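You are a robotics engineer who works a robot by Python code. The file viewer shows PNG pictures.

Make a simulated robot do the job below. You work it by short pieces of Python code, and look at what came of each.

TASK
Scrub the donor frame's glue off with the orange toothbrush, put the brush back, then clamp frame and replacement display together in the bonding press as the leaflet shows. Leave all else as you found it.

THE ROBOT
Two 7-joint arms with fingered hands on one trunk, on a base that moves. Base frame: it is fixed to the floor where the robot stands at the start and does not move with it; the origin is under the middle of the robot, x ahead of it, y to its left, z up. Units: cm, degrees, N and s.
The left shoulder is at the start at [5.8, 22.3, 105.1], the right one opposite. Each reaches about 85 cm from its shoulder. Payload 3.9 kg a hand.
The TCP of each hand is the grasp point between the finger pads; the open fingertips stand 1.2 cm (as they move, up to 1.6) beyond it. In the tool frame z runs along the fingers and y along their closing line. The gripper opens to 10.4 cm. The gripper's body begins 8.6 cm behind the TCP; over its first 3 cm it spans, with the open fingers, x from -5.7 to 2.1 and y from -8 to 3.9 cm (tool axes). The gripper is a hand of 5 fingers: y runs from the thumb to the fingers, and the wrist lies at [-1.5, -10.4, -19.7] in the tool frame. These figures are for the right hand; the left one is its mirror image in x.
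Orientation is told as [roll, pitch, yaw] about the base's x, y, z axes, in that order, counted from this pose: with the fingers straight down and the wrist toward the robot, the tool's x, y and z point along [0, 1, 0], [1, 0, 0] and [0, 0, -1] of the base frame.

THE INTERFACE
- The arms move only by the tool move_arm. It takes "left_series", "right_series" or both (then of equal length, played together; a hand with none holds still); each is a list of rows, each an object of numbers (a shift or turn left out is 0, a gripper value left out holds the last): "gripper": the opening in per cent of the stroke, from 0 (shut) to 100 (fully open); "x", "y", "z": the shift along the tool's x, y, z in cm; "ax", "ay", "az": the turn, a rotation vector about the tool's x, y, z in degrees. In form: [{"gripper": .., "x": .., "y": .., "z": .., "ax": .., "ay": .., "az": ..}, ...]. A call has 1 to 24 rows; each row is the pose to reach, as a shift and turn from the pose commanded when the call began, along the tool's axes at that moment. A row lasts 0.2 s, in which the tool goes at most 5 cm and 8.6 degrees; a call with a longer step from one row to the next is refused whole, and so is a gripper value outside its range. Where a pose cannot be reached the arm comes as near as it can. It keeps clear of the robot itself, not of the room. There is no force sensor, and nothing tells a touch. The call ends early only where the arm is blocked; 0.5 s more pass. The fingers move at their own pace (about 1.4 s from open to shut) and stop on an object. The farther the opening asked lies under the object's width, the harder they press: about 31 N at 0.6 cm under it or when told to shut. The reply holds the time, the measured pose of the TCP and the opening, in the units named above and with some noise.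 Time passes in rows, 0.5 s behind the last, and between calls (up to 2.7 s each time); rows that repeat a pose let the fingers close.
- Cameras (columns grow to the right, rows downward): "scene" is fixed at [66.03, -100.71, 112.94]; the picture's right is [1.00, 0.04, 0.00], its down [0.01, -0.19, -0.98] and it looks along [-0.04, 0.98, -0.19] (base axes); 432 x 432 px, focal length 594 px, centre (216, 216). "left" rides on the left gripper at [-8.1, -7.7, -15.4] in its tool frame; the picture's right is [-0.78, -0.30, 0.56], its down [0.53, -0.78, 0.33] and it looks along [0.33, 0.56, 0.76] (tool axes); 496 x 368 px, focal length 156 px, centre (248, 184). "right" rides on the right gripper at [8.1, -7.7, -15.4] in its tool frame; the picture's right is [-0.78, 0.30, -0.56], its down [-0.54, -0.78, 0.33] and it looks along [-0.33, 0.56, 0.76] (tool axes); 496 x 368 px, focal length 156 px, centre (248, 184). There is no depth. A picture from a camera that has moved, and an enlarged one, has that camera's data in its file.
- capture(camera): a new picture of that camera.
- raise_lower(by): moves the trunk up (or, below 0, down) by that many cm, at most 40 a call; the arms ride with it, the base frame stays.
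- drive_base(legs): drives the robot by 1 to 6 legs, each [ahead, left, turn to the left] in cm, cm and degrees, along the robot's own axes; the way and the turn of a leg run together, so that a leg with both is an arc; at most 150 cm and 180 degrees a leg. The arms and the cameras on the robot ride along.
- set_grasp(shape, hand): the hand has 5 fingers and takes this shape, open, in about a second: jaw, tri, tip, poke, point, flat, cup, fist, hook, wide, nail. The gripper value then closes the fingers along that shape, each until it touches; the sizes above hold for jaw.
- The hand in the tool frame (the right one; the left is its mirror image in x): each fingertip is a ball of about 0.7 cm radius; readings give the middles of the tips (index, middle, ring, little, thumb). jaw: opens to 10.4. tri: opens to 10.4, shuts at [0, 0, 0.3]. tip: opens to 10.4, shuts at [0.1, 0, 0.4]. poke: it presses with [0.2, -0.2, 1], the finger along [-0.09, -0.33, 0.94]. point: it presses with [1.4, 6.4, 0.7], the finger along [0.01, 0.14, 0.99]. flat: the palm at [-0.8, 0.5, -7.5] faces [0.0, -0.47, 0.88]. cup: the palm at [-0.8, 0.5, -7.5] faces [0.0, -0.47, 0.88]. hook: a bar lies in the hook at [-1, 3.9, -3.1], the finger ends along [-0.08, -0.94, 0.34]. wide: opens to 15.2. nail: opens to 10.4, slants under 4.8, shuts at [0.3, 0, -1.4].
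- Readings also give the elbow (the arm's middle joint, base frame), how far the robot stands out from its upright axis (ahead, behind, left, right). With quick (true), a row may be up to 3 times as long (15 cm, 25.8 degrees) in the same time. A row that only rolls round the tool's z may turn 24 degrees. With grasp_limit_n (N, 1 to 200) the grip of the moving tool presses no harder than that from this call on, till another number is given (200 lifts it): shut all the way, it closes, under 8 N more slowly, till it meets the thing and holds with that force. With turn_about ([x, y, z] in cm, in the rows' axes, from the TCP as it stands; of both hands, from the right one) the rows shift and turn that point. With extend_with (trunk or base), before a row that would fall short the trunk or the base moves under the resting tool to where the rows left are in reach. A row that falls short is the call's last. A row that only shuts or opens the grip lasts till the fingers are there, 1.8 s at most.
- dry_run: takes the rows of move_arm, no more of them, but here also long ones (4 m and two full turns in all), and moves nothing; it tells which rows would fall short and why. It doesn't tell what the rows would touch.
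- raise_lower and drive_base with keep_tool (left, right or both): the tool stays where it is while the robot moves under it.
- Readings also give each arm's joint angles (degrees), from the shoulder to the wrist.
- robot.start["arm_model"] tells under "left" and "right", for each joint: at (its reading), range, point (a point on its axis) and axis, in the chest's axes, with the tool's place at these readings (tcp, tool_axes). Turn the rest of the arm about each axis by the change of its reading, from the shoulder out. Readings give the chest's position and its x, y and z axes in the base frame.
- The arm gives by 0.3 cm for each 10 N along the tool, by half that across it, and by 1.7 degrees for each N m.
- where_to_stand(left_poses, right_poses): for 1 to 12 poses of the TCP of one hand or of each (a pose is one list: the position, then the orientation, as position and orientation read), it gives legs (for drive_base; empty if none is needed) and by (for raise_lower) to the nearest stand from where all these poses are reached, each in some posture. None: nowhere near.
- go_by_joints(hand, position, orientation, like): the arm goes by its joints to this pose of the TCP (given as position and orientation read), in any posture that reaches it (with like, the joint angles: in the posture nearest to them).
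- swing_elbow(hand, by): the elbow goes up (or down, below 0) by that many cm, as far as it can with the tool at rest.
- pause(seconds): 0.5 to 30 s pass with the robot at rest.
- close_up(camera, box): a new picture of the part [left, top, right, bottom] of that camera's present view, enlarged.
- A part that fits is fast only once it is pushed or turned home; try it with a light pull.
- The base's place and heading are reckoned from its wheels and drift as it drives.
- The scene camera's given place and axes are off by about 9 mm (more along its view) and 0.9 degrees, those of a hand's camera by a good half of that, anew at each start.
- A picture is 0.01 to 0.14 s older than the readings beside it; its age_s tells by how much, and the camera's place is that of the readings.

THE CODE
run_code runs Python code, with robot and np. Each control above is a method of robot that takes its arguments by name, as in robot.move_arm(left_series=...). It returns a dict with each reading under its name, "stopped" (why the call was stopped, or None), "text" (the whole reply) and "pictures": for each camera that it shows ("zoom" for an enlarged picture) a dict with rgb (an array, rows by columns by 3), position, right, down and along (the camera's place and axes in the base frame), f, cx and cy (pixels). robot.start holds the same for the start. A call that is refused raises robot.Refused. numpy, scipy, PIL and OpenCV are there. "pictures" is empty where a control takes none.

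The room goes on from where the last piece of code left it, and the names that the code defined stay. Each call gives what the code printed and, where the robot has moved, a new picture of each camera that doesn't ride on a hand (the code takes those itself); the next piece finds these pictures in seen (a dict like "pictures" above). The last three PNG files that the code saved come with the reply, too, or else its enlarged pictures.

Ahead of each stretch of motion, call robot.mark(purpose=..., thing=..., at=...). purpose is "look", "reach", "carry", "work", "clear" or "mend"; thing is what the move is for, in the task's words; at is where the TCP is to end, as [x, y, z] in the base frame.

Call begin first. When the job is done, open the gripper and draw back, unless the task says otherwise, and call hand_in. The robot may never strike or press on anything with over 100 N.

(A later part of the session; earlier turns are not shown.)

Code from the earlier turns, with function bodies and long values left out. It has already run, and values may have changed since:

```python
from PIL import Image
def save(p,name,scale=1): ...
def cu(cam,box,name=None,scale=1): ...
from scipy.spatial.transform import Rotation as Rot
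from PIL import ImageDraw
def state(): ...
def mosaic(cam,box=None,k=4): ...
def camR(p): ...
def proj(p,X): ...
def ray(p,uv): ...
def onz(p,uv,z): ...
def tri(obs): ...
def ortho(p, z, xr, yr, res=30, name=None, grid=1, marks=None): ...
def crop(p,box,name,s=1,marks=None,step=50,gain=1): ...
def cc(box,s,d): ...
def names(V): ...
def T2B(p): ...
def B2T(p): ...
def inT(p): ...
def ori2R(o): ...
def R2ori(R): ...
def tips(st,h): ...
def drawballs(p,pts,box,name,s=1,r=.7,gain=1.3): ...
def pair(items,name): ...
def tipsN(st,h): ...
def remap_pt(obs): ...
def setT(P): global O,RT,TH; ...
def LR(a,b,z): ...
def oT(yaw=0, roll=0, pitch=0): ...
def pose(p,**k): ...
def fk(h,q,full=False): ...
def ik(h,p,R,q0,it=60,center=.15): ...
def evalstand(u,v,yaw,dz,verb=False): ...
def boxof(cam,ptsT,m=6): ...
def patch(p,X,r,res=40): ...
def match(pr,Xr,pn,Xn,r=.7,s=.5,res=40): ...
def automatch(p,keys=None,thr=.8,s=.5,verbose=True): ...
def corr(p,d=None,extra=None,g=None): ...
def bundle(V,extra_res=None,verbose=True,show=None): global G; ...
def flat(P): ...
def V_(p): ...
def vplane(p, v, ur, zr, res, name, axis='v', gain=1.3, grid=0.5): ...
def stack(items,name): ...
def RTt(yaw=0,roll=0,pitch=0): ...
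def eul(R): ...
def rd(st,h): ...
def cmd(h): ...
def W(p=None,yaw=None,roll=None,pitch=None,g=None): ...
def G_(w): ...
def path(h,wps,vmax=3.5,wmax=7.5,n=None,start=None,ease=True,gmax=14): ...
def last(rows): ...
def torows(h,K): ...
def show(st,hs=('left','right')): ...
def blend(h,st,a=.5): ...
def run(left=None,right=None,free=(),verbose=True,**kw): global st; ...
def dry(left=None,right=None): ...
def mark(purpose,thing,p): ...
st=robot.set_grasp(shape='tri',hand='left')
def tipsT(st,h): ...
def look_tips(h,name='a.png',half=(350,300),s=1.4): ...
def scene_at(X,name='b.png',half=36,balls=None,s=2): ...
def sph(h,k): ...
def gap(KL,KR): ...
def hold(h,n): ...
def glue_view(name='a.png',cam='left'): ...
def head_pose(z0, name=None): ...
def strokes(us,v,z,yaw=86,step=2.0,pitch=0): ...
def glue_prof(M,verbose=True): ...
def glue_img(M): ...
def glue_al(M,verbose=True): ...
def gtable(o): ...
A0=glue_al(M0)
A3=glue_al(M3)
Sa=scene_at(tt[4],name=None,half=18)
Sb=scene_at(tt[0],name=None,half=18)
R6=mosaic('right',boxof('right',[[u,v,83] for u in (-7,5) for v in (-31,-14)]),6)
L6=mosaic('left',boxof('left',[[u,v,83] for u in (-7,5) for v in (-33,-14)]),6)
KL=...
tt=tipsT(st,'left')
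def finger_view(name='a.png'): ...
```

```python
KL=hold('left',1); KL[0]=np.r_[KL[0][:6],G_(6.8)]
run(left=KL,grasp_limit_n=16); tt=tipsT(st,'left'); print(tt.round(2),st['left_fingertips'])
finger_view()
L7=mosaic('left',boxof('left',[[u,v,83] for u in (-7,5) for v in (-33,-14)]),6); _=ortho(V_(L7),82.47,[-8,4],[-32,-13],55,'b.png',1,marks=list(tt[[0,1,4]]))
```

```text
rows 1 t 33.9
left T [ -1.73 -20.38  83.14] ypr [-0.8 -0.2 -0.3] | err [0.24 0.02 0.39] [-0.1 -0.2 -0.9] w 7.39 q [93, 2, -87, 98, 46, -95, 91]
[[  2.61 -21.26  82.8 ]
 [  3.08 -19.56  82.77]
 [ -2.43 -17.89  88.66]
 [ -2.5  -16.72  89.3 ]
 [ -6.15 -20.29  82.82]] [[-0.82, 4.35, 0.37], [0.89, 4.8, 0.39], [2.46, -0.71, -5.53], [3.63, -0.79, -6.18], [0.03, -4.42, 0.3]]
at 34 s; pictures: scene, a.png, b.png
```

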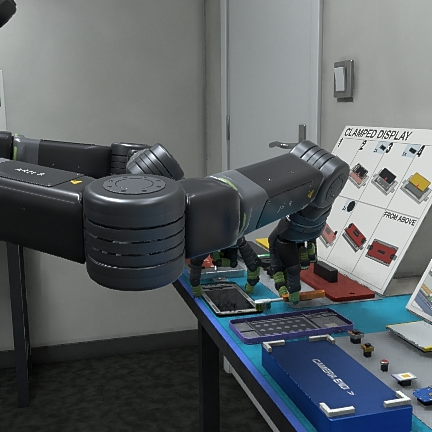

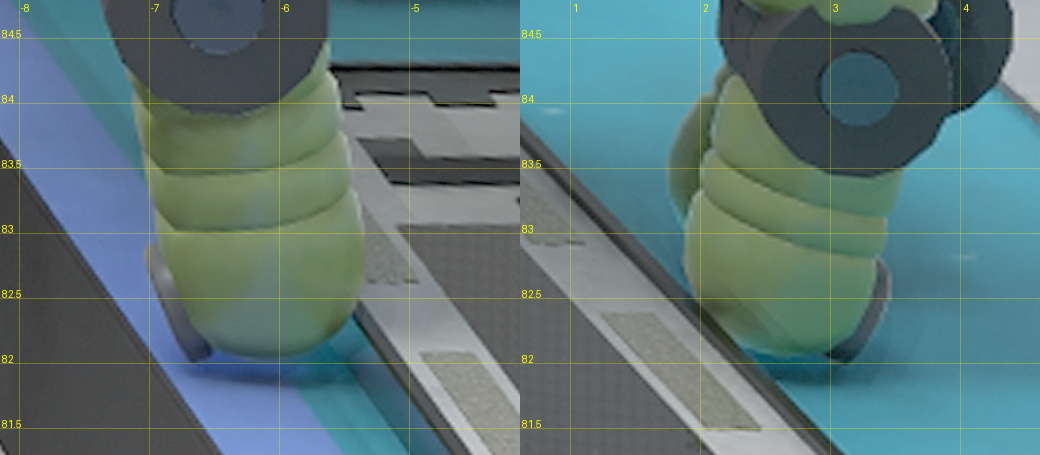

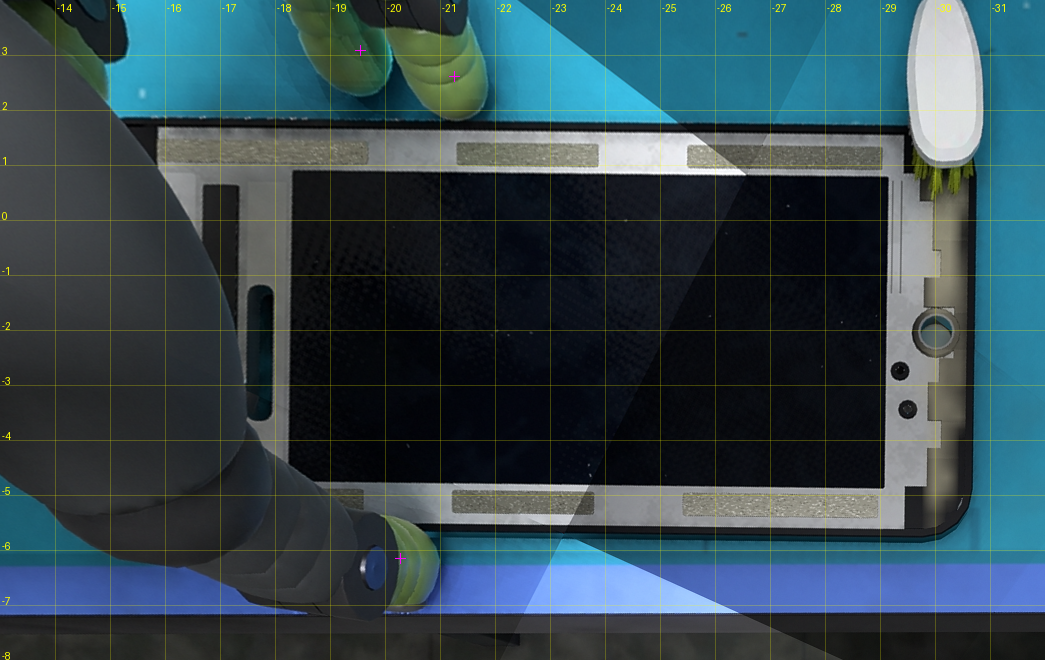

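```python
mark('work','glue on the donor frame',[5.8,-29.75,84.2])
KR=strokes([6.5,-.1,5.8,-.1,5.8,-.1,5.8],-29.75,84.2,step=1.7,pitch=-6)
k=hold('left',1)[0]; k[2]+=.15; k[6]=G_(6.5); KL=[k]*len(KR)
run(left=KL,right=KR,grasp_limit_n=22); print(st['right_fingertips'],st['left_fingertips'])
M4=glue_view('/tmp/w/g1.bmp'); A4=glue_al(M4); gtable(A4)
Image.fromarray(np.clip(np.vstack([A0[200:380],A3[200:380],A4[200:380],128+2*(A4-A3)[200:380]]),0,255).astype(np.uint8)).save('a.png')
S6=scene_at([2,-30,83.5],name=None,half=30); vplane(V_(S6),-30.3,[-2,7.5],[81.5,85.5],110,'b.png')
finger_view('c.png')
```

```text
rows 24 t 39.1
left T [ -1.83 -20.42  83.46] ypr [-0.8 -0.3 -0.3] | err [ 0.14 -0.02  0.56] [-0.1 -0.3 -0.9] w 6.18 q [93, 2, -87, 98, 46, -95, 91]
right T [  5.73 -29.85  84.16] ypr [86.   0.2 -6. ] | err [-0.07 -0.1  -0.04] [-0.   0.2 -0. ] w 0.45 q [88, 50, -74, 86, 109, -69, -57]
[[0.82, 0.65, 0.31], [-0.88, 0.89, 0.39], [-2.53, -0.4, -6.57], [-3.81, -0.46, -7.07], [-0.02, -1.38, 0.28]] [[-0.85, 3.8, 0.39], [0.95, 4.07, 0.26], [2.51, -0.68, -5.72], [3.73, -0.82, -6.36], [-0.09, -3.92, 0.23]]
shift u,v [ 0.   -0.51] rot 1.8
[ 71 119 119 160  99 105 161  90  81 122 120  66 187 221 227 224]
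[ 45 105  98  98  97  93 101  91  96 123  91  92 222 228 225 222]
[ 31  59  55  56  87  75  89  77  79  98  58  33 228 228 225 222]
[ 25  27  25  26  48  40  50  46  43  49  48  95 224 227 226 223]
at 39 s; pictures: scene, a.png, b.png, c.png
```

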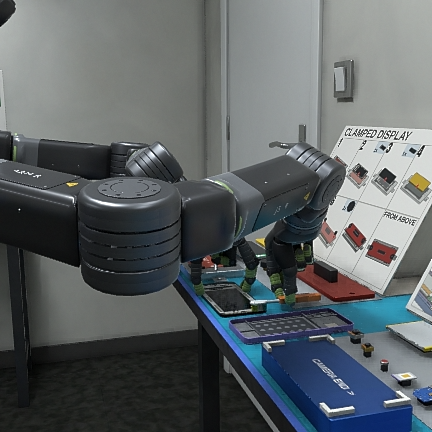

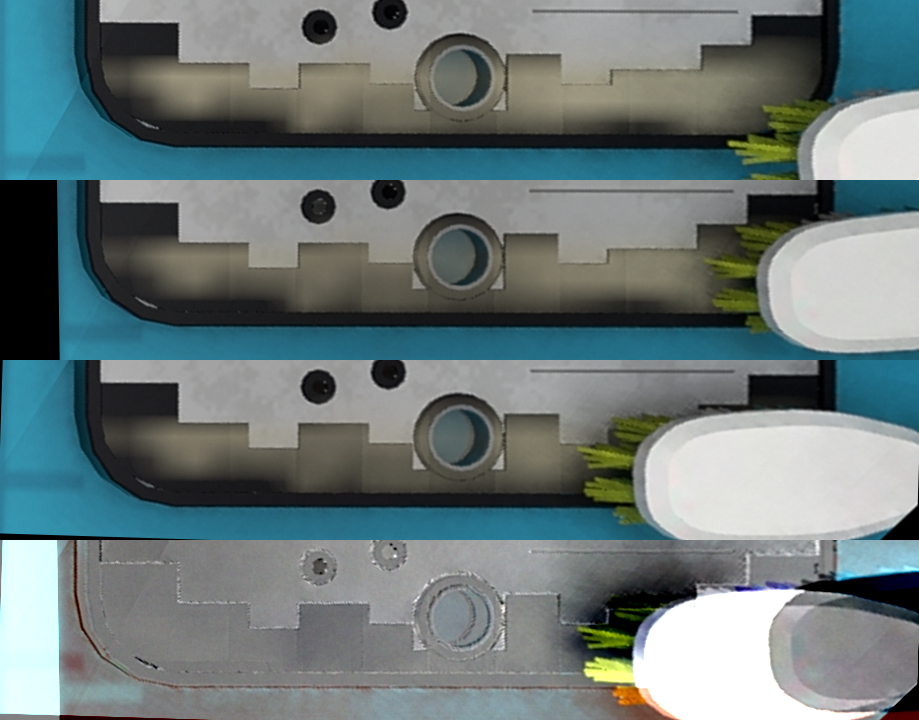

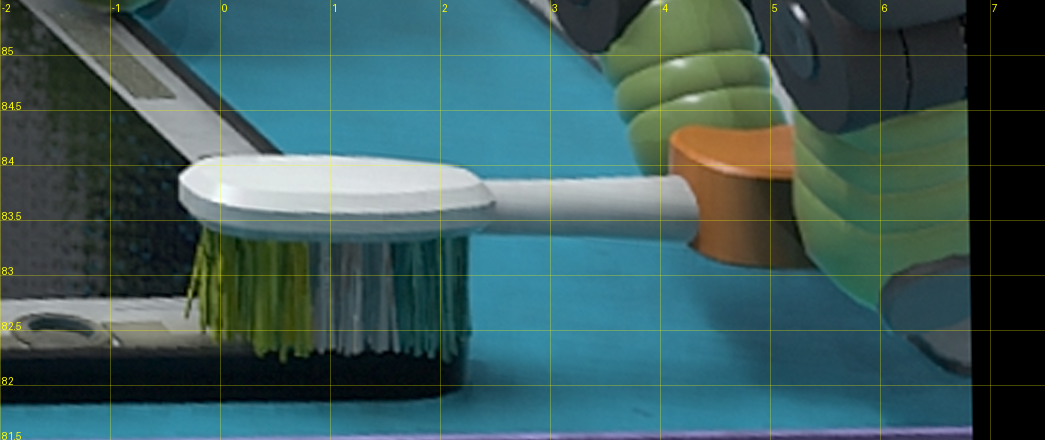

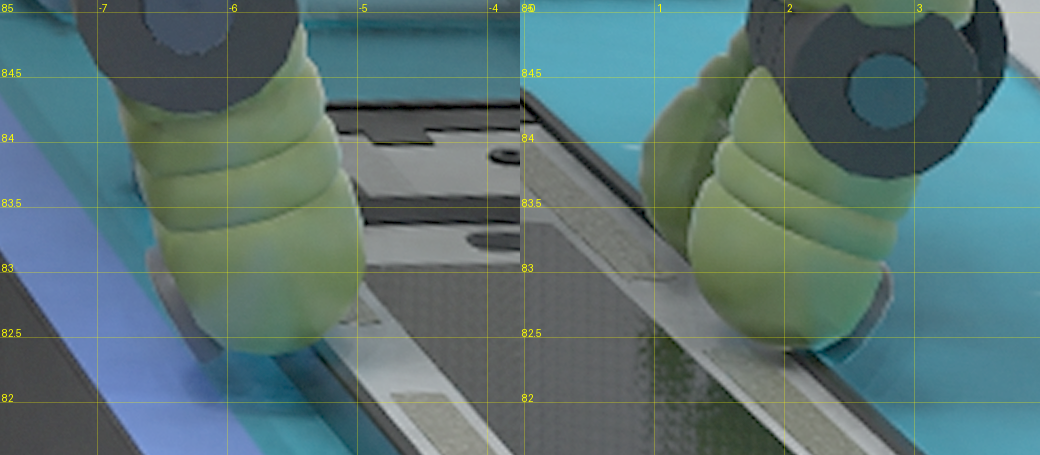

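```python
def scrub(uc,vc,rot,amp,npass,rows,z,p0,p1,inward=.25,first=-1,yaw=86):
    K=[]; N=npass*rows
    for i in range(1,N+1):
        x=-first*np.cos(np.pi*i/rows)
        K.append(np.r_[uc+amp*x,vc+np.radians(rot)*amp*x+inward*x**4,z,yaw,0,p0+(p1-p0)*i/N,0])
    return K
mark('work','glue on the donor frame',[5.55,-29.4,84.2])
KR=scrub(3.3,-29.62,1.8,2.2,6,4,84.2,-8,-10.5)
run(right=KR); print(st['right_fingertips']); show(st,['left'])
def report(prev):
    M=glue_view('/tmp/w/g1.bmp'); A=glue_al(M); gtable(A)
    Image.fromarray(np.clip(np.vstack([A0[200:380],prev[200:380],A[200:380],128+2*(A-prev)[200:380]]),0,255).astype(np.uint8)).save('a.png')
    S6=scene_at([2,-30,83.5],name=None,half=30); vplane(V_(S6),-30.3,[-2,7.5],[81.5,85.5],110,'b.png'); return A
A5=report(A4)
```

```text
rows 24 t 44.3
right T [  5.16 -29.13  84.29] ypr [ 85.9   0.1 -10.5] | err [-0.34  0.17  0.09] [-0.1  0.1 -0. ] w 0.54 q [88, 52, -75, 92, 106, -64, -55]
[[0.83, 0.83, 0.32], [-0.94, 0.99, 0.29], [-2.53, -0.4, -6.57], [-3.81, -0.46, -7.07], [0.02, -1.26, 0.31]]
left T [ -1.8  -20.42  83.47] ypr [-0.6 -0.2 -0.2] | err [ 0.17 -0.02  0.57] [ 0.1 -0.2 -0.8] w 5.95 q [93, 2, -87, 98, 46, -95, 91]
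shift u,v [-0.01 -0.5 ] rot 1.9
[ 66 111 109 159  26  20 162  32  41  83 135  74  78  75  72  43]
[ 41  97  90  71  22  22  21  42  55  87 103  96  99  97  86  38]
[ 30  53  50  41  22  22  21  18  25  69  77  72  86 101  87  15]
[25 25 22 22 21 21 20 19 20 37 38 25 38 66 43 32]
at 44 s; pictures: scene, a.png, b.png
```

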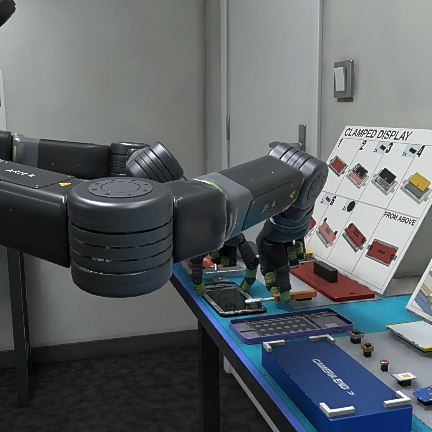

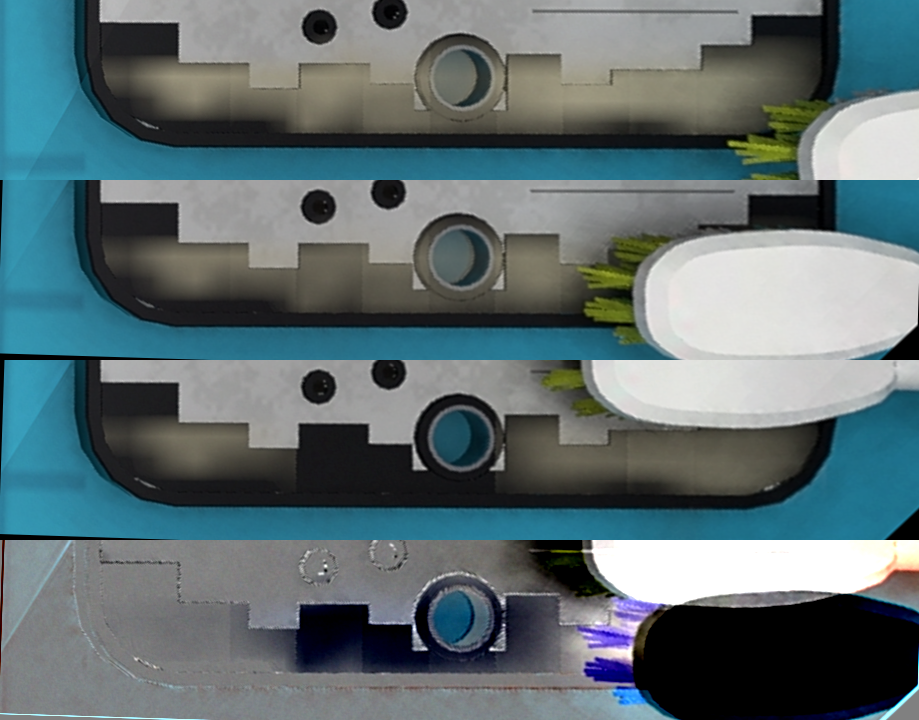

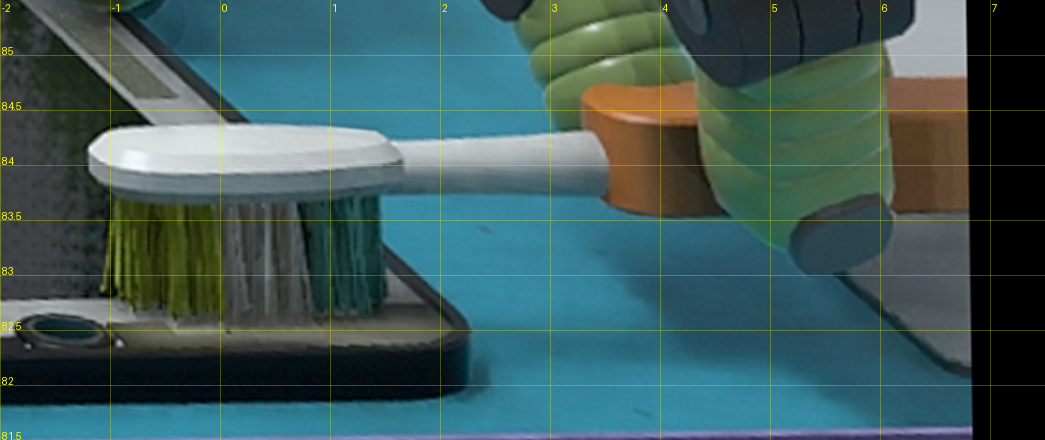

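```python
mark('work','glue on the donor frame',[6.0,-29.85,84.2])
KR=scrub(4.85,-29.88,1.8,1.15,8,3,84.2,-11,-12.5,inward=0)
run(right=KR); print(st['right_fingertips']); show(st,['left'])
A6=report(A5)
```

```text
rows 24 t 49.5
right T [  5.73 -29.83  84.18] ypr [ 85.9  -0.1 -12.5] | err [-0.27  0.01 -0.02] [-0.1 -0.1 -0. ] w 0.46 q [87, 54, -75, 92, 106, -62, -57]
[[0.89, 0.75, 0.39], [-0.67, 1.05, 0.45], [-2.53, -0.4, -6.57], [-3.81, -0.46, -7.07], [-0.08, -1.33, 0.25]]
left T [ -1.79 -20.41  83.48] ypr [-0.6 -0.2 -0.1] | err [ 0.18 -0.01  0.58] [ 0.1 -0.2 -0.7] w 5.96 q [93, 2, -87, 98, 46, -95, 91]
shift u,v [-0.04 -0.38] rot 2.1
[ 67 112 111 160  26  23 163  31  44  90 136  67  58 148 167 160]
[ 42  97  91  72  23  23  26  41  68  91  87  68 184 222 215 202]
[ 31  53  49  40  23  22  22  18  27  69  53  38 216 221 214 202]
[ 24  27  25  23  23  22  22  21  21  32  29  95 223 221 214 203]
at 50 s; pictures: scene, a.png, b.png
```

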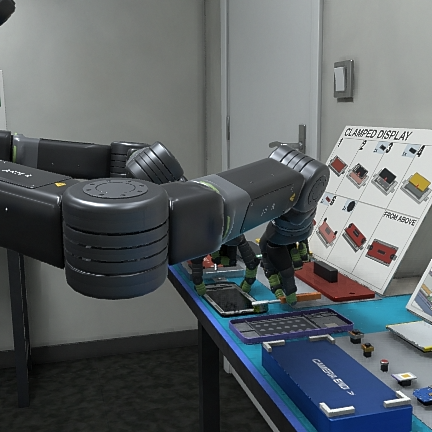

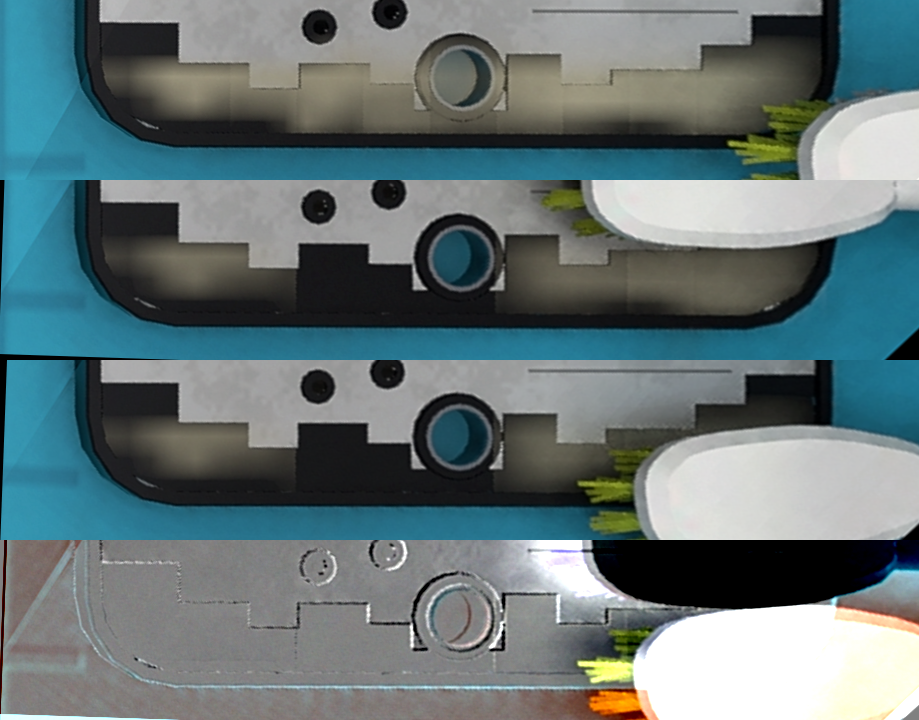

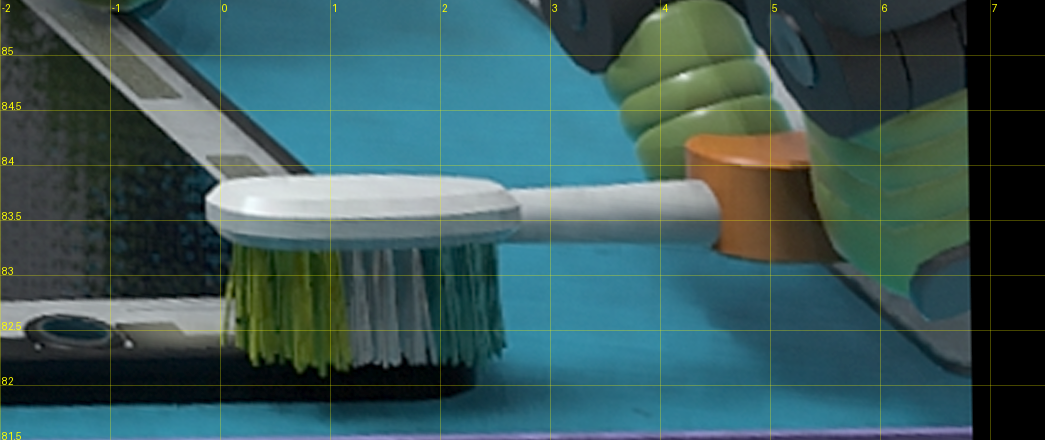

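```python
mark('work','glue on the donor frame',[5.8,-29.55,84.12])
KR=scrub(4.7,-29.3,2.0,1.2,8,3,84.12,-12.5,-14,inward=0)
for i,k in enumerate(KR): k[1]-=.25*min(1,i/16)
run(right=KR); print(st['right_fingertips']); show(st,['left'])
A7=report(A6)
```

```text
rows 24 t 54.7
right T [  5.69 -29.47  84.03] ypr [ 85.8   0.1 -14. ] | err [-0.21  0.04 -0.09] [-0.2  0.1 -0. ] w 0.39 q [88, 54, -76, 94, 105, -60, -57]
[[0.8, 0.76, 0.41], [-0.85, 0.74, 0.27], [-2.53, -0.4, -6.57], [-3.81, -0.46, -7.07], [0.04, -1.32, 0.24]]
left T [ -1.79 -20.41  83.48] ypr [-0.6 -0.2 -0.1] | err [ 0.18 -0.01  0.58] [ 0.1 -0.2 -0.7] w 5.96 q [93, 2, -87, 98, 46, -96, 91]
shift u,v [-0.06 -0.37] rot 2.1
[ 66 112 109 160  24  21 161  30  43  89 112  38 221 218 210 199]
[ 41  96  89  71  22  22  24  41  68  90  81 117 202 219 208 199]
[ 31  52  48  39  22  22  22  18  26  67  65  63 116 212 208 197]
[ 24  26  23  22  22  20  20  20  21  31  27  27  27 127 174 161]
at 55 s; pictures: scene, a.png, b.png
```

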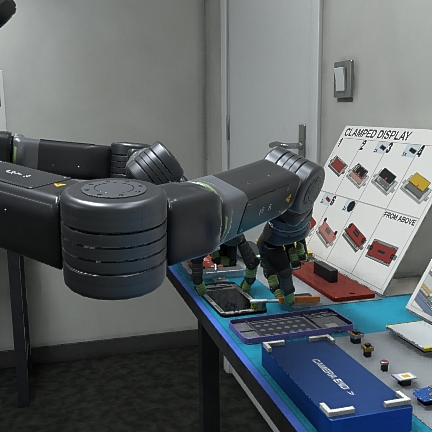

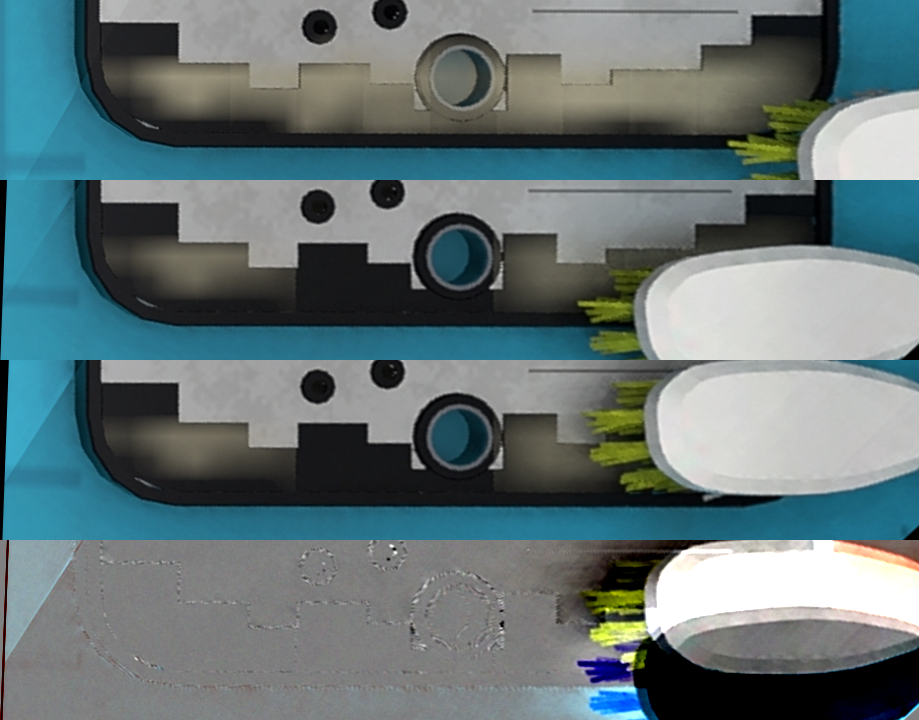

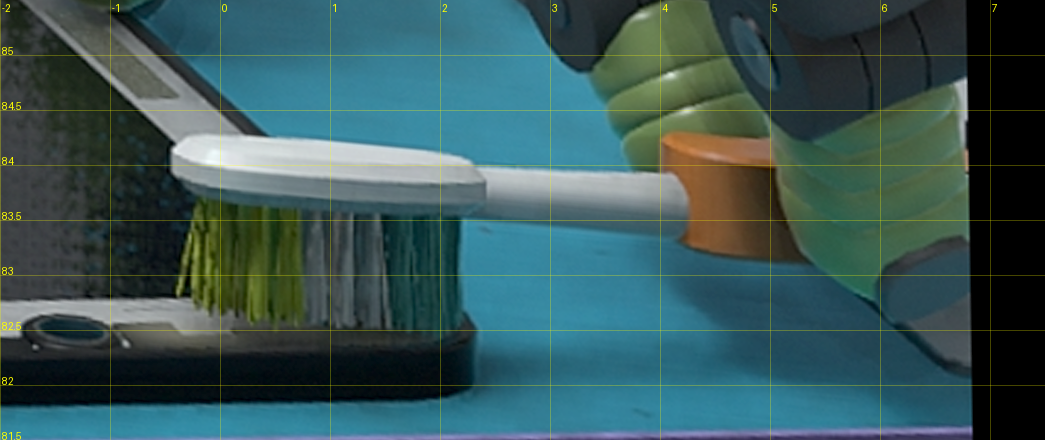

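```python
mark('work','glue on the donor frame',[.8,-29.6,84.35])
KR=[np.r_[4.8,-29.5,84.25,86,0,-16,0],np.r_[3.2,-29.55,84.35,86,0,-18,0],np.r_[1.7,-29.6,84.35,86,0,-19,0],np.r_[.8,-29.6,84.35,86,0,-19.3,0]]+scrub(2.1,-29.6,2.0,1.35,6,3,84.35,-19.3,-21.5,inward=0,first=1)
run(right=KR,grasp_limit_n=40); print(st['right_fingertips']); show(st,['left'])
def report(prev):
    M=glue_view('/tmp/w/g1.bmp'); A=glue_al(M); gtable(A)
    Image.fromarray(np.clip(np.vstack([A0[200:380],prev[200:380],A[200:380],128+2*(A-prev)[200:380]]),0,255).astype(np.uint8)).save('a.png')
    u=rd(st,'right')[0][0]
    S6=scene_at([u-2,-30,83.5],name=None,half=40); vplane(V_(S6),-30.0,[u-7.5,u+4],[81.5,86],90,'b.png'); return A
A8=report(A5)
R8=look_tips('right','c.png')
```

```text
rows 22 t 59.5
right T [  0.71 -29.52  84.34] ypr [ 85.8   0.  -21.7] | err [-0.04  0.13 -0.01] [-0.2  0.  -0.2] w 0.35 q [84, 64, -75, 112, 96, -52, -50]
[[0.8, 0.76, 0.41], [-0.85, 0.86, 0.29], [-2.53, -0.4, -6.57], [-3.81, -0.46, -7.07], [-0.08, -1.21, 0.33]]
left T [ -1.8  -20.42  83.48] ypr [-0.6 -0.2 -0.1] | err [ 0.17 -0.02  0.58] [ 0.1 -0.2 -0.7] w 5.96 q [93, 2, -87, 98, 46, -96, 91]
shift u,v [-1.09 -0.42] rot 2.0
[ 63  41 205 263 250 246 243 241 236 142 140 147 138  81  91  81]
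[ 63  54  65 267 248 243 241 231 103  32  23  51  43  80  83  69]
[ 58  51  18  98 220 227 163  12  16  17  14  47  39  28  74  50]
[65 58 44 17 21 13 14 14 17 18 16 19 16 16  7 51]
at 59 s; pictures: scene, a.png, b.png, c.png
```

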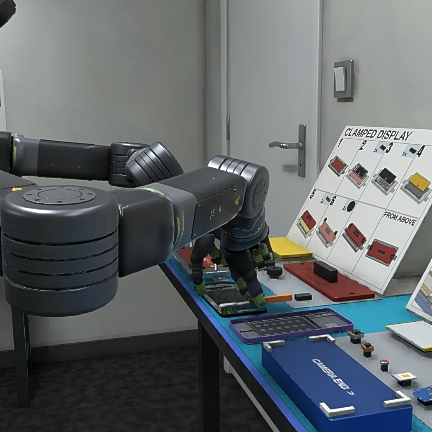

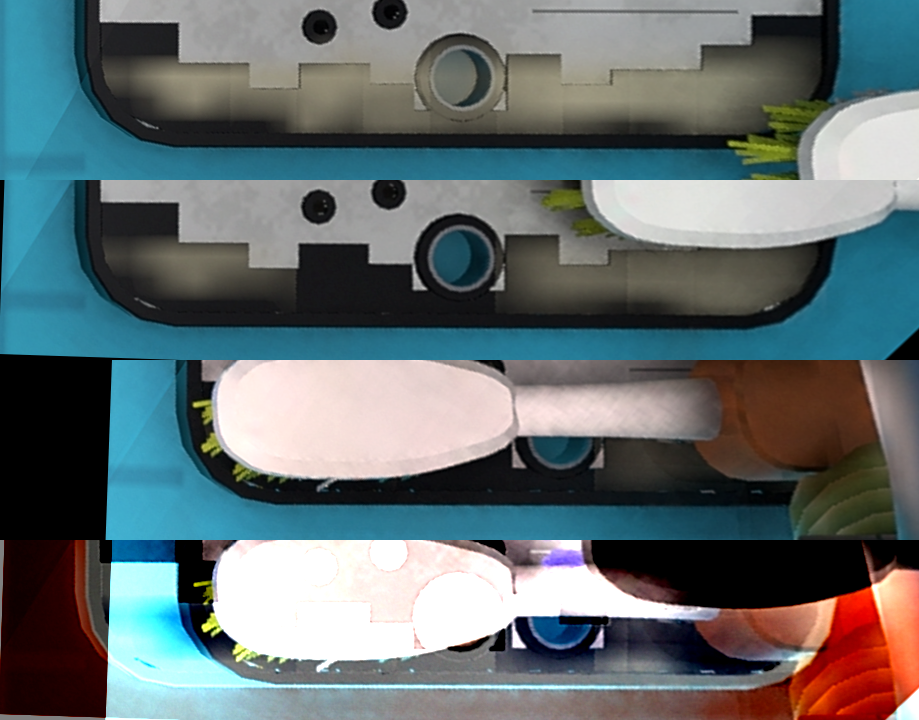

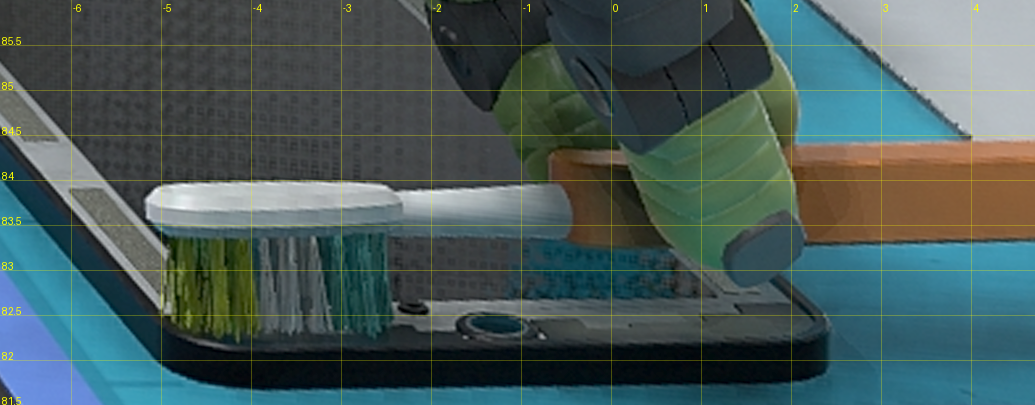

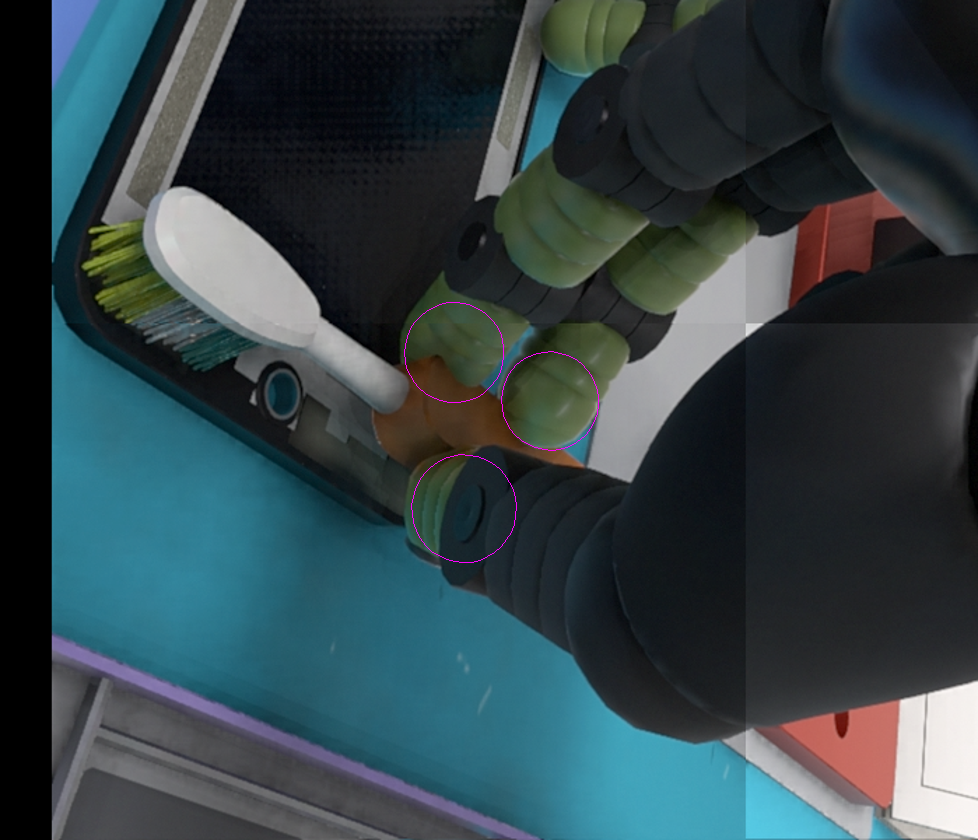

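```python
mark('work','glue on the donor frame',[3.2,-29.55,84.35])
KR=[np.r_[1.5,-29.62,84.35,86,0,-21.5,0],np.r_[3.2,-29.58,84.35,86,0,-21.7,0],np.r_[4.8,-29.52,84.35,86,0,-21.9,0],np.r_[5.5,-29.5,84.35,86,0,-22,0]]+scrub(4.3,-29.54,2.0,1.2,6,3,84.35,-22,-23.5,inward=0)
run(right=KR); print(st['right_fingertips']); show(st,['left'])
A9=report(A5)
R8=look_tips('right','c.png')
```

```text
rows 22 t 64.2
right T [  5.38 -29.57  84.56] ypr [ 86.    0.2 -23.5] | err [-0.12 -0.07  0.21] [-0.   0.2  0. ] w 0.24 q [86, 59, -75, 102, 98, -52, -56]
[[0.91, 0.74, 0.39], [-0.85, 0.82, 0.39], [-2.53, -0.4, -6.57], [-3.81, -0.46, -7.07], [-0.08, -1.21, 0.33]]
left T [ -1.77 -20.42  83.47] ypr [-0.6 -0.2 -0.2] | err [ 0.2  -0.02  0.57] [ 0.1 -0.2 -0.8] w 5.93 q [94, 2, -87, 98, 47, -95, 92]
shift u,v [-0.09 -0.37] rot 2.0
[ 66 112 110 158  24  20 155  26  37  80 109  75 213 204 203 200]
[ 41  97  90  71  22  20  22  34  57  81  86  66 210 203 202 200]
[ 31  52  48  39  22  20  19  15  23  61  48 108 217 202 202 200]
[ 25  25  22  21  21  18  18  17  18  27  32  63 181 206 202 199]
at 64 s; pictures: scene, a.png, b.png, c.png
```

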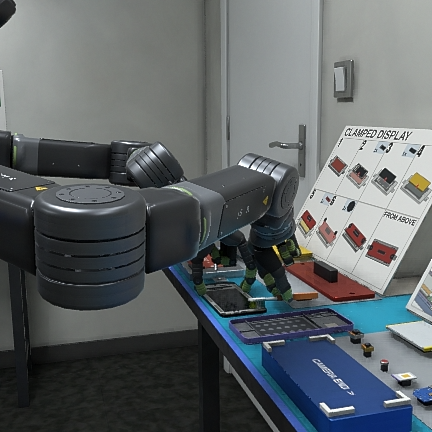

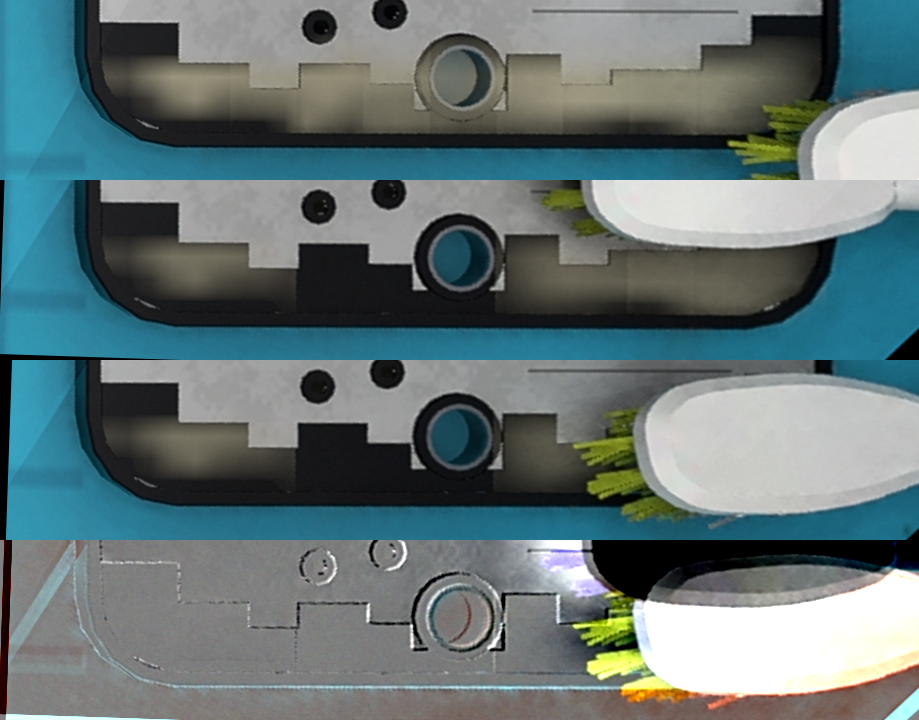

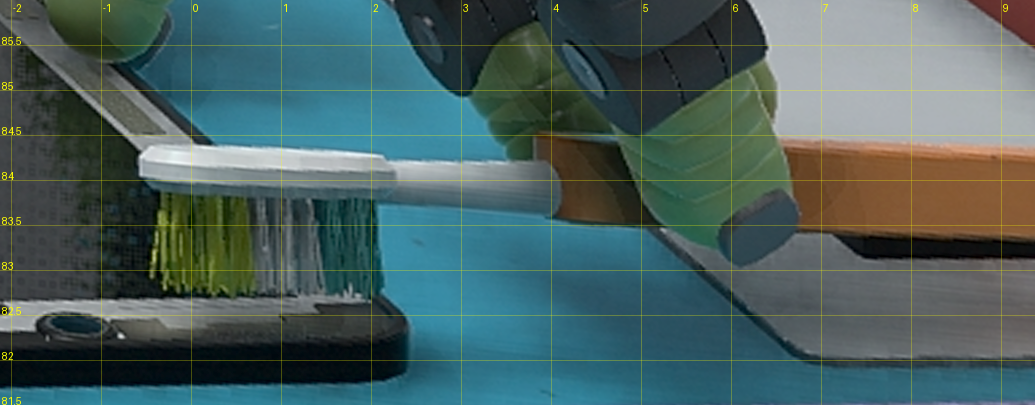

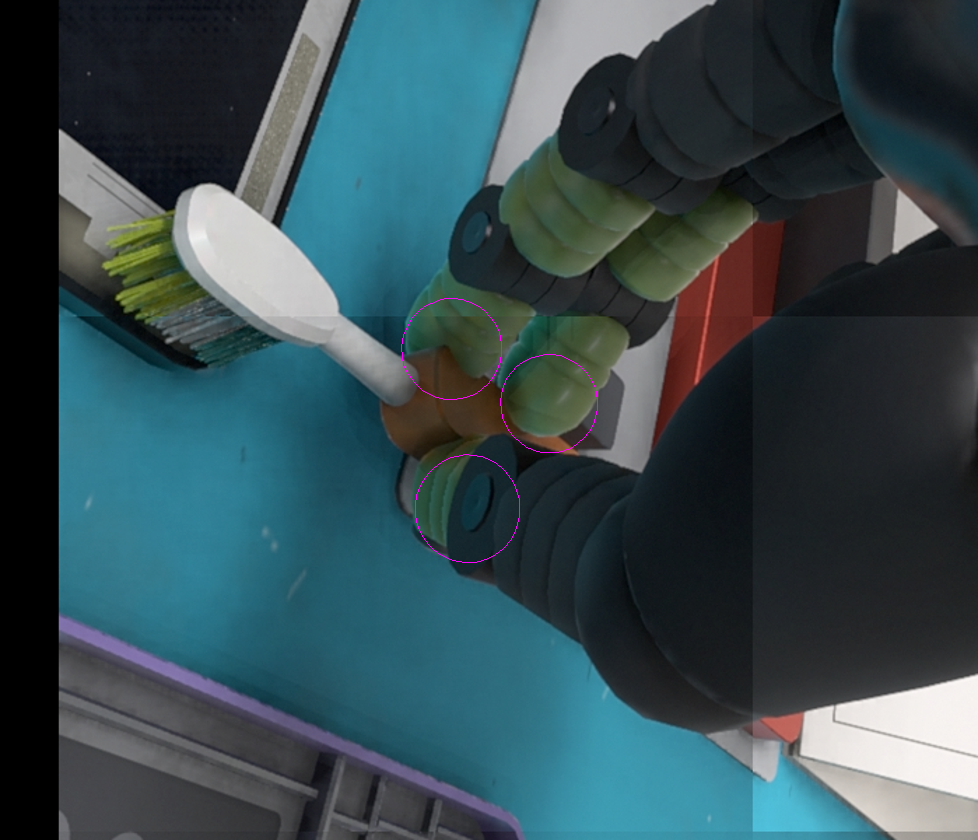

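```python
def brush_lines():
    # brush frame: x toward the head, z up, origin at the handle's front end on its axis (0.45 under its top)
    L=[]
    def rr(x0,x1,w,r,z):
        pts=[]
        for cx,cy,a0 in ((x1-r,w-r,0),(x0+r,w-r,90),(x0+r,-w+r,180),(x1-r,-w+r,270)):
            for a in np.radians(np.linspace(a0,a0+90,5)): pts.append([cx+r*np.cos(a),cy+r*np.sin(a),z])
        return np.array(pts+pts[:1])
    L.append(rr(-7.2,0,.645,.5,.45)); L.append(rr(-7.2,0,.645,.5,-.45))
    t=np.linspace(0,2*np.pi,30); L.append(np.c_[3.22+1.36*np.cos(t),.6*np.sin(t),0*t+.0])
    L.append(np.array([[0,0,-.12],[1.9,0,-.15]]))
    L.append(rr(2.0,4.35,.5,.3,-1.38))
    return L
def draw_model(q,lines,pos,R,name,s=1,m=40,gain=1.3):
    uvs=[proj(q,pos+l@R.T) for l in lines]; A=np.vstack(uvs); H,Wd=q['rgb'].shape[:2]
    box=[int(max(0,A[:,0].min()-m)),int(max(0,A[:,1].min()-m)),int(min(Wd,A[:,0].max()+m)),int(min(H,A[:,1].max()+m))]
    I=Image.fromarray(np.clip(255*(q['rgb']/255.)**(1/gain),0,255).astype(np.uint8)).crop(box); I=I.resize((int(I.width*s),int(I.height*s)),Image.BICUBIC); d=ImageDraw.Draw(I)
    for uv in uvs: d.line([tuple(x) for x in (uv-box[:2])*s],fill=(255,0,255))
    I.save(name)
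def BR(yaw,up,roll): return Rot.from_euler('ZYX',[yaw,-up,roll],degrees=True).as_matrix()
pts=[[u,v,83.5] for u in (-1.5,12) for v in (-31.5,-28)]
Lb=mosaic('left',boxof('left',pts),6); Rb=mosaic('right',boxof('right',pts),6); Sb=scene_at([5.3,-29.7,83.7],name=None,half=50)
def brush_show(pos,R,ss=(1.3,1,2.4)):
    for M,n,s in zip((Lb,Rb,Sb),'abc',ss): draw_model(V_(M),brush_lines(),np.array(pos),R,n+'.png',s)
brush_show([3.95,-29.7,83.92],BR(182,2.5,18))
```

```text
at 64 s; pictures: a.png, b.png, c.png
```

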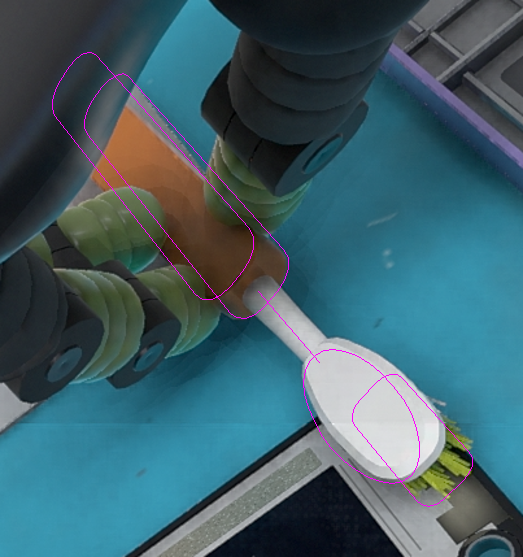

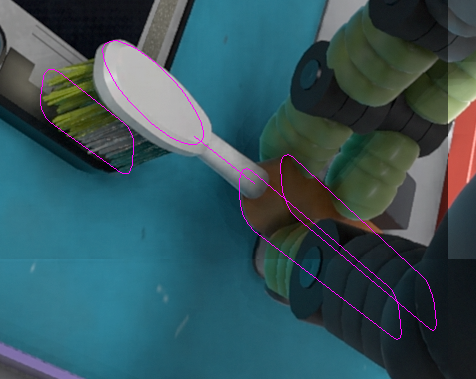

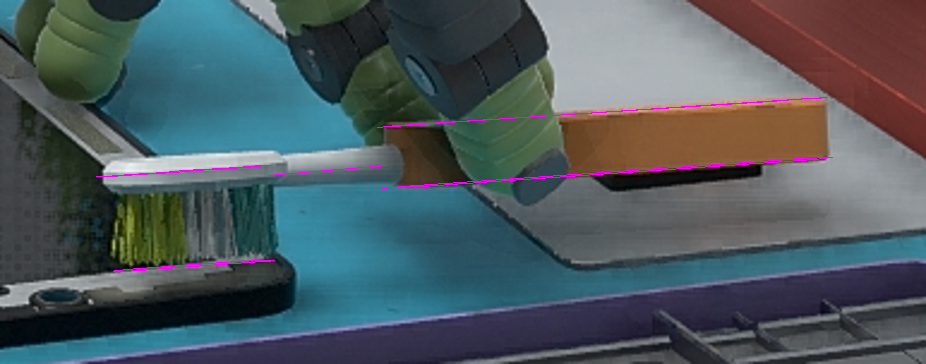

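```python
def inhand(h,pos,R):
    p,Rh=rd(st,h); return Rh.T@(np.array(pos)-p),Rh.T@R
def hand_for(ih,pos,R):
    Rh=R@ih[1].T; return np.array(pos)-Rh@ih[0],eul(Rh)
def Wp(pe,g=None): return W(pe[0],pe[1][0],pe[1][1],pe[1][2],g)
ihB=inhand('right',[3.95,-29.72,83.92],BR(183.3,2.8,18.5)); print(ihB[0].round(2))
pe=hand_for(ihB,[3.75,-29.8,83.5],BR(183,8.1,0)); print(pe)
KR=path('right',[Wp(pe)],wmax=5)
print(gap(hold('left',1),KR)); print((pe[0]+np.array(st['right_fingertips'])@RTt(*pe[1]).T).round(2))
mark('mend','orange toothbrush',pe[0])
run(right=KR); print(st['right_fingertips'])
def brush_pics(c=(5,-29.7,83.5),du=7):
    global Lb,Rb,Sb
    pts=[[c[0]+a,c[1]+b,83.3] for a in (-du,du) for b in (-2,2)]
    Lb=mosaic('left',boxof('left',pts),6); Rb=mosaic('right',boxof('right',pts),6); Sb=scene_at(c,name=None,half=50)
brush_pics(); p_,R_=rd(st,'right'); print(p_+R_@ihB[0]); brush_show(p_+R_@ihB[0],R_@ihB[1])
```

```text
[ 1.55 -0.26  0.02]
(array([  5.23893411, -29.88151302,  83.99049812]), array([ 77.53406365,  16.41779005, -18.38862936]))
[1.6 2.  2.4 2.8 3.2 3.3]
[[  4.58 -28.89  83.65]
 [  6.26 -29.18  84.12]
 [  5.6  -32.64  90.47]
 [  6.65 -33.1   91.23]
 [  5.27 -30.94  83.31]]
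rows 6 t 65.9
right T [  5.04 -29.93  84.08] ypr [ 77.2  16.3 -18.7] | err [-0.19 -0.05  0.09] [-0.3 -0.1 -0.3] w 0.28 q [75, 62, -67, 96, 121, -48, -69]
[[0.91, 0.74, 0.39], [-0.93, 0.83, 0.44], [-2.53, -0.4, -6.57], [-3.81, -0.46, -7.07], [-0.05, -1.32, 0.26]]
[  3.55822703 -29.84369393  83.58369209]
at 66 s; pictures: scene, a.png, b.png, c.png
```

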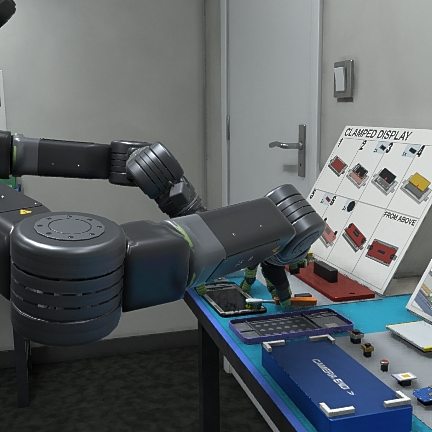

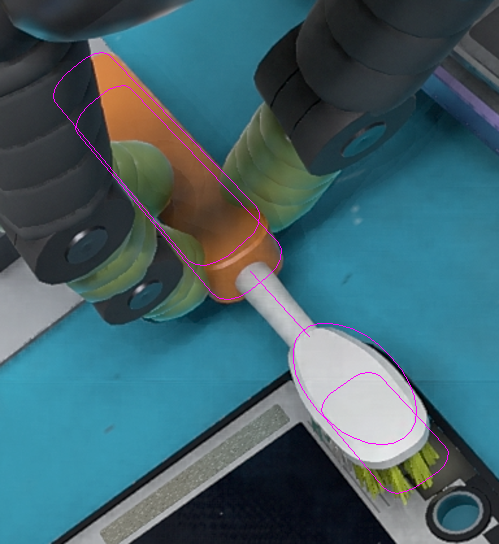

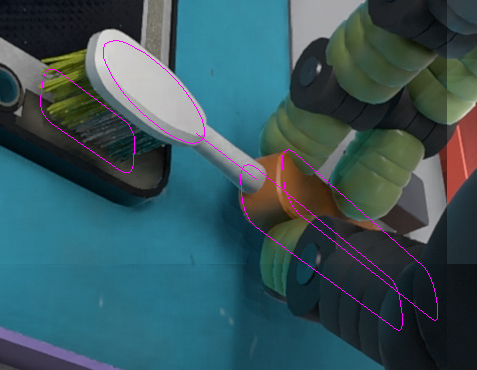

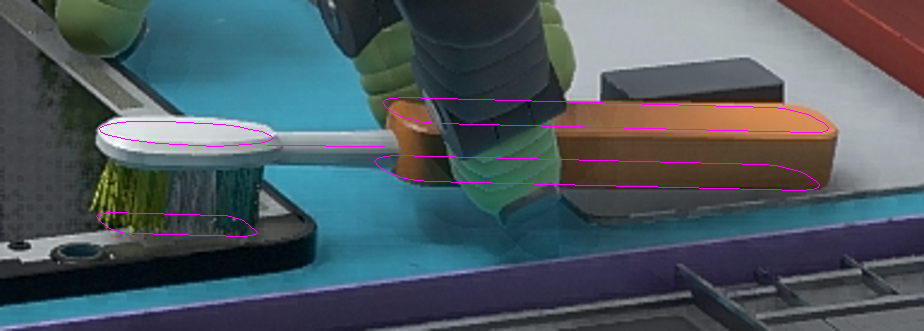

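```python
mark('mend','orange toothbrush',[.4,-29.85,84.2])
k=hold('right',1)[0]; k[2]-=.08; k[6]=G_(2.0)
KR=[k,np.r_[k[:6],G_(2.8)]]
KR+=path('right',[W([2.8,-29.85,84.3],85,7,-4),W([.45,-29.85,84.2],90.5,0,7)],start=last(KR),vmax=1.5)
print(gap(hold('left',1),KR))
run(right=KR); print(st['right_fingertips']); show(st,['left'])
brush_pics(); brush_show([3.6,-29.85,83.55],BR(181,8.1,0))
```

```text
[3.3 3.3 3.1 2.6 2.  1.6 1.4 1.4]
rows 8 t 69.0
right T [  0.38 -29.63  84.26] ypr [90.4  0.2  6.7] | err [-0.07  0.22  0.06] [-0.1  0.2 -0.3] w 2.78 q [90, 51, -77, 87, 117, -78, -55]
[[0.92, 2.15, 0.42], [-0.8, 2.07, 0.34], [-2.5, -0.7, -5.54], [-3.65, -0.85, -6.12], [0.04, -2.36, 0.32]]
left T [ -1.77 -20.42  83.47] ypr [-0.6 -0.2 -0.2] | err [ 0.2  -0.02  0.57] [ 0.1 -0.2 -0.8] w 5.93 q [94, 2, -87, 98, 47, -95, 92]
at 69 s; pictures: scene, a.png, b.png, c.png
```

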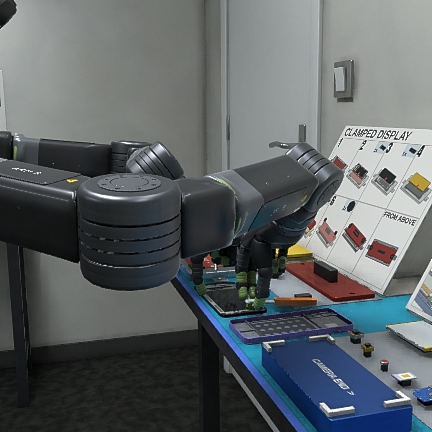

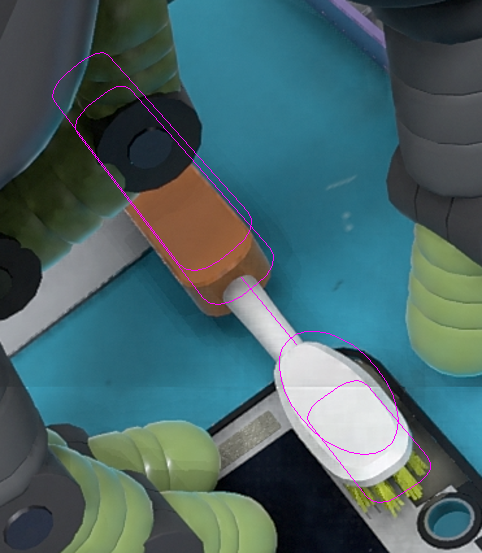

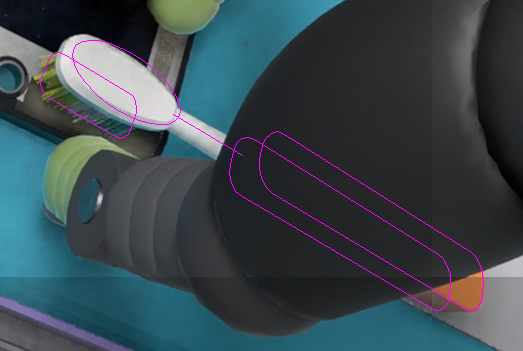

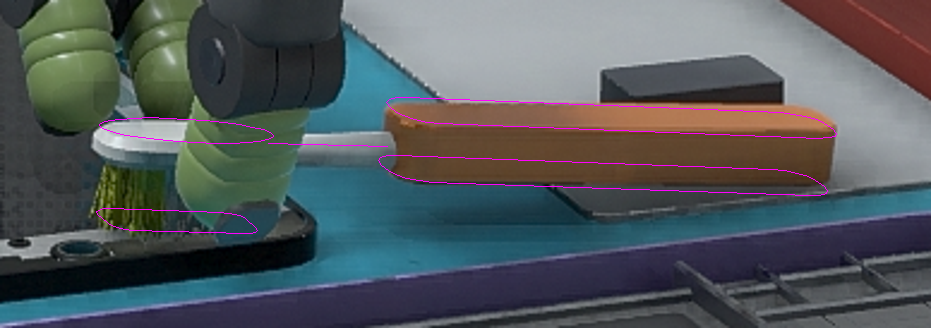

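```python
tt=tipsT(st,'right')[[0,1,4]]; print(tt.round(2))
for M,n in ((Lb,1),(Rb,2)): _=ortho(V_(M),83.78,[-2.5,5],[-33,-27],80,'/tmp/w/%d.bmp'%n,1,marks=list(tt))
pair(['/tmp/w/1.bmp','/tmp/w/2.bmp'],'a.png')
S_=scene_at([1,-30,83.5],name=None,half=25); vplane(V_(S_),-29.8,[-2.5,5],[82,85.5],120,'b.png')
```

```text
[[ -0.6  -27.49  83.96]
 [  1.12 -27.55  83.84]
 [  0.32 -31.99  83.94]]
at 69 s; pictures: a.png, b.png
```

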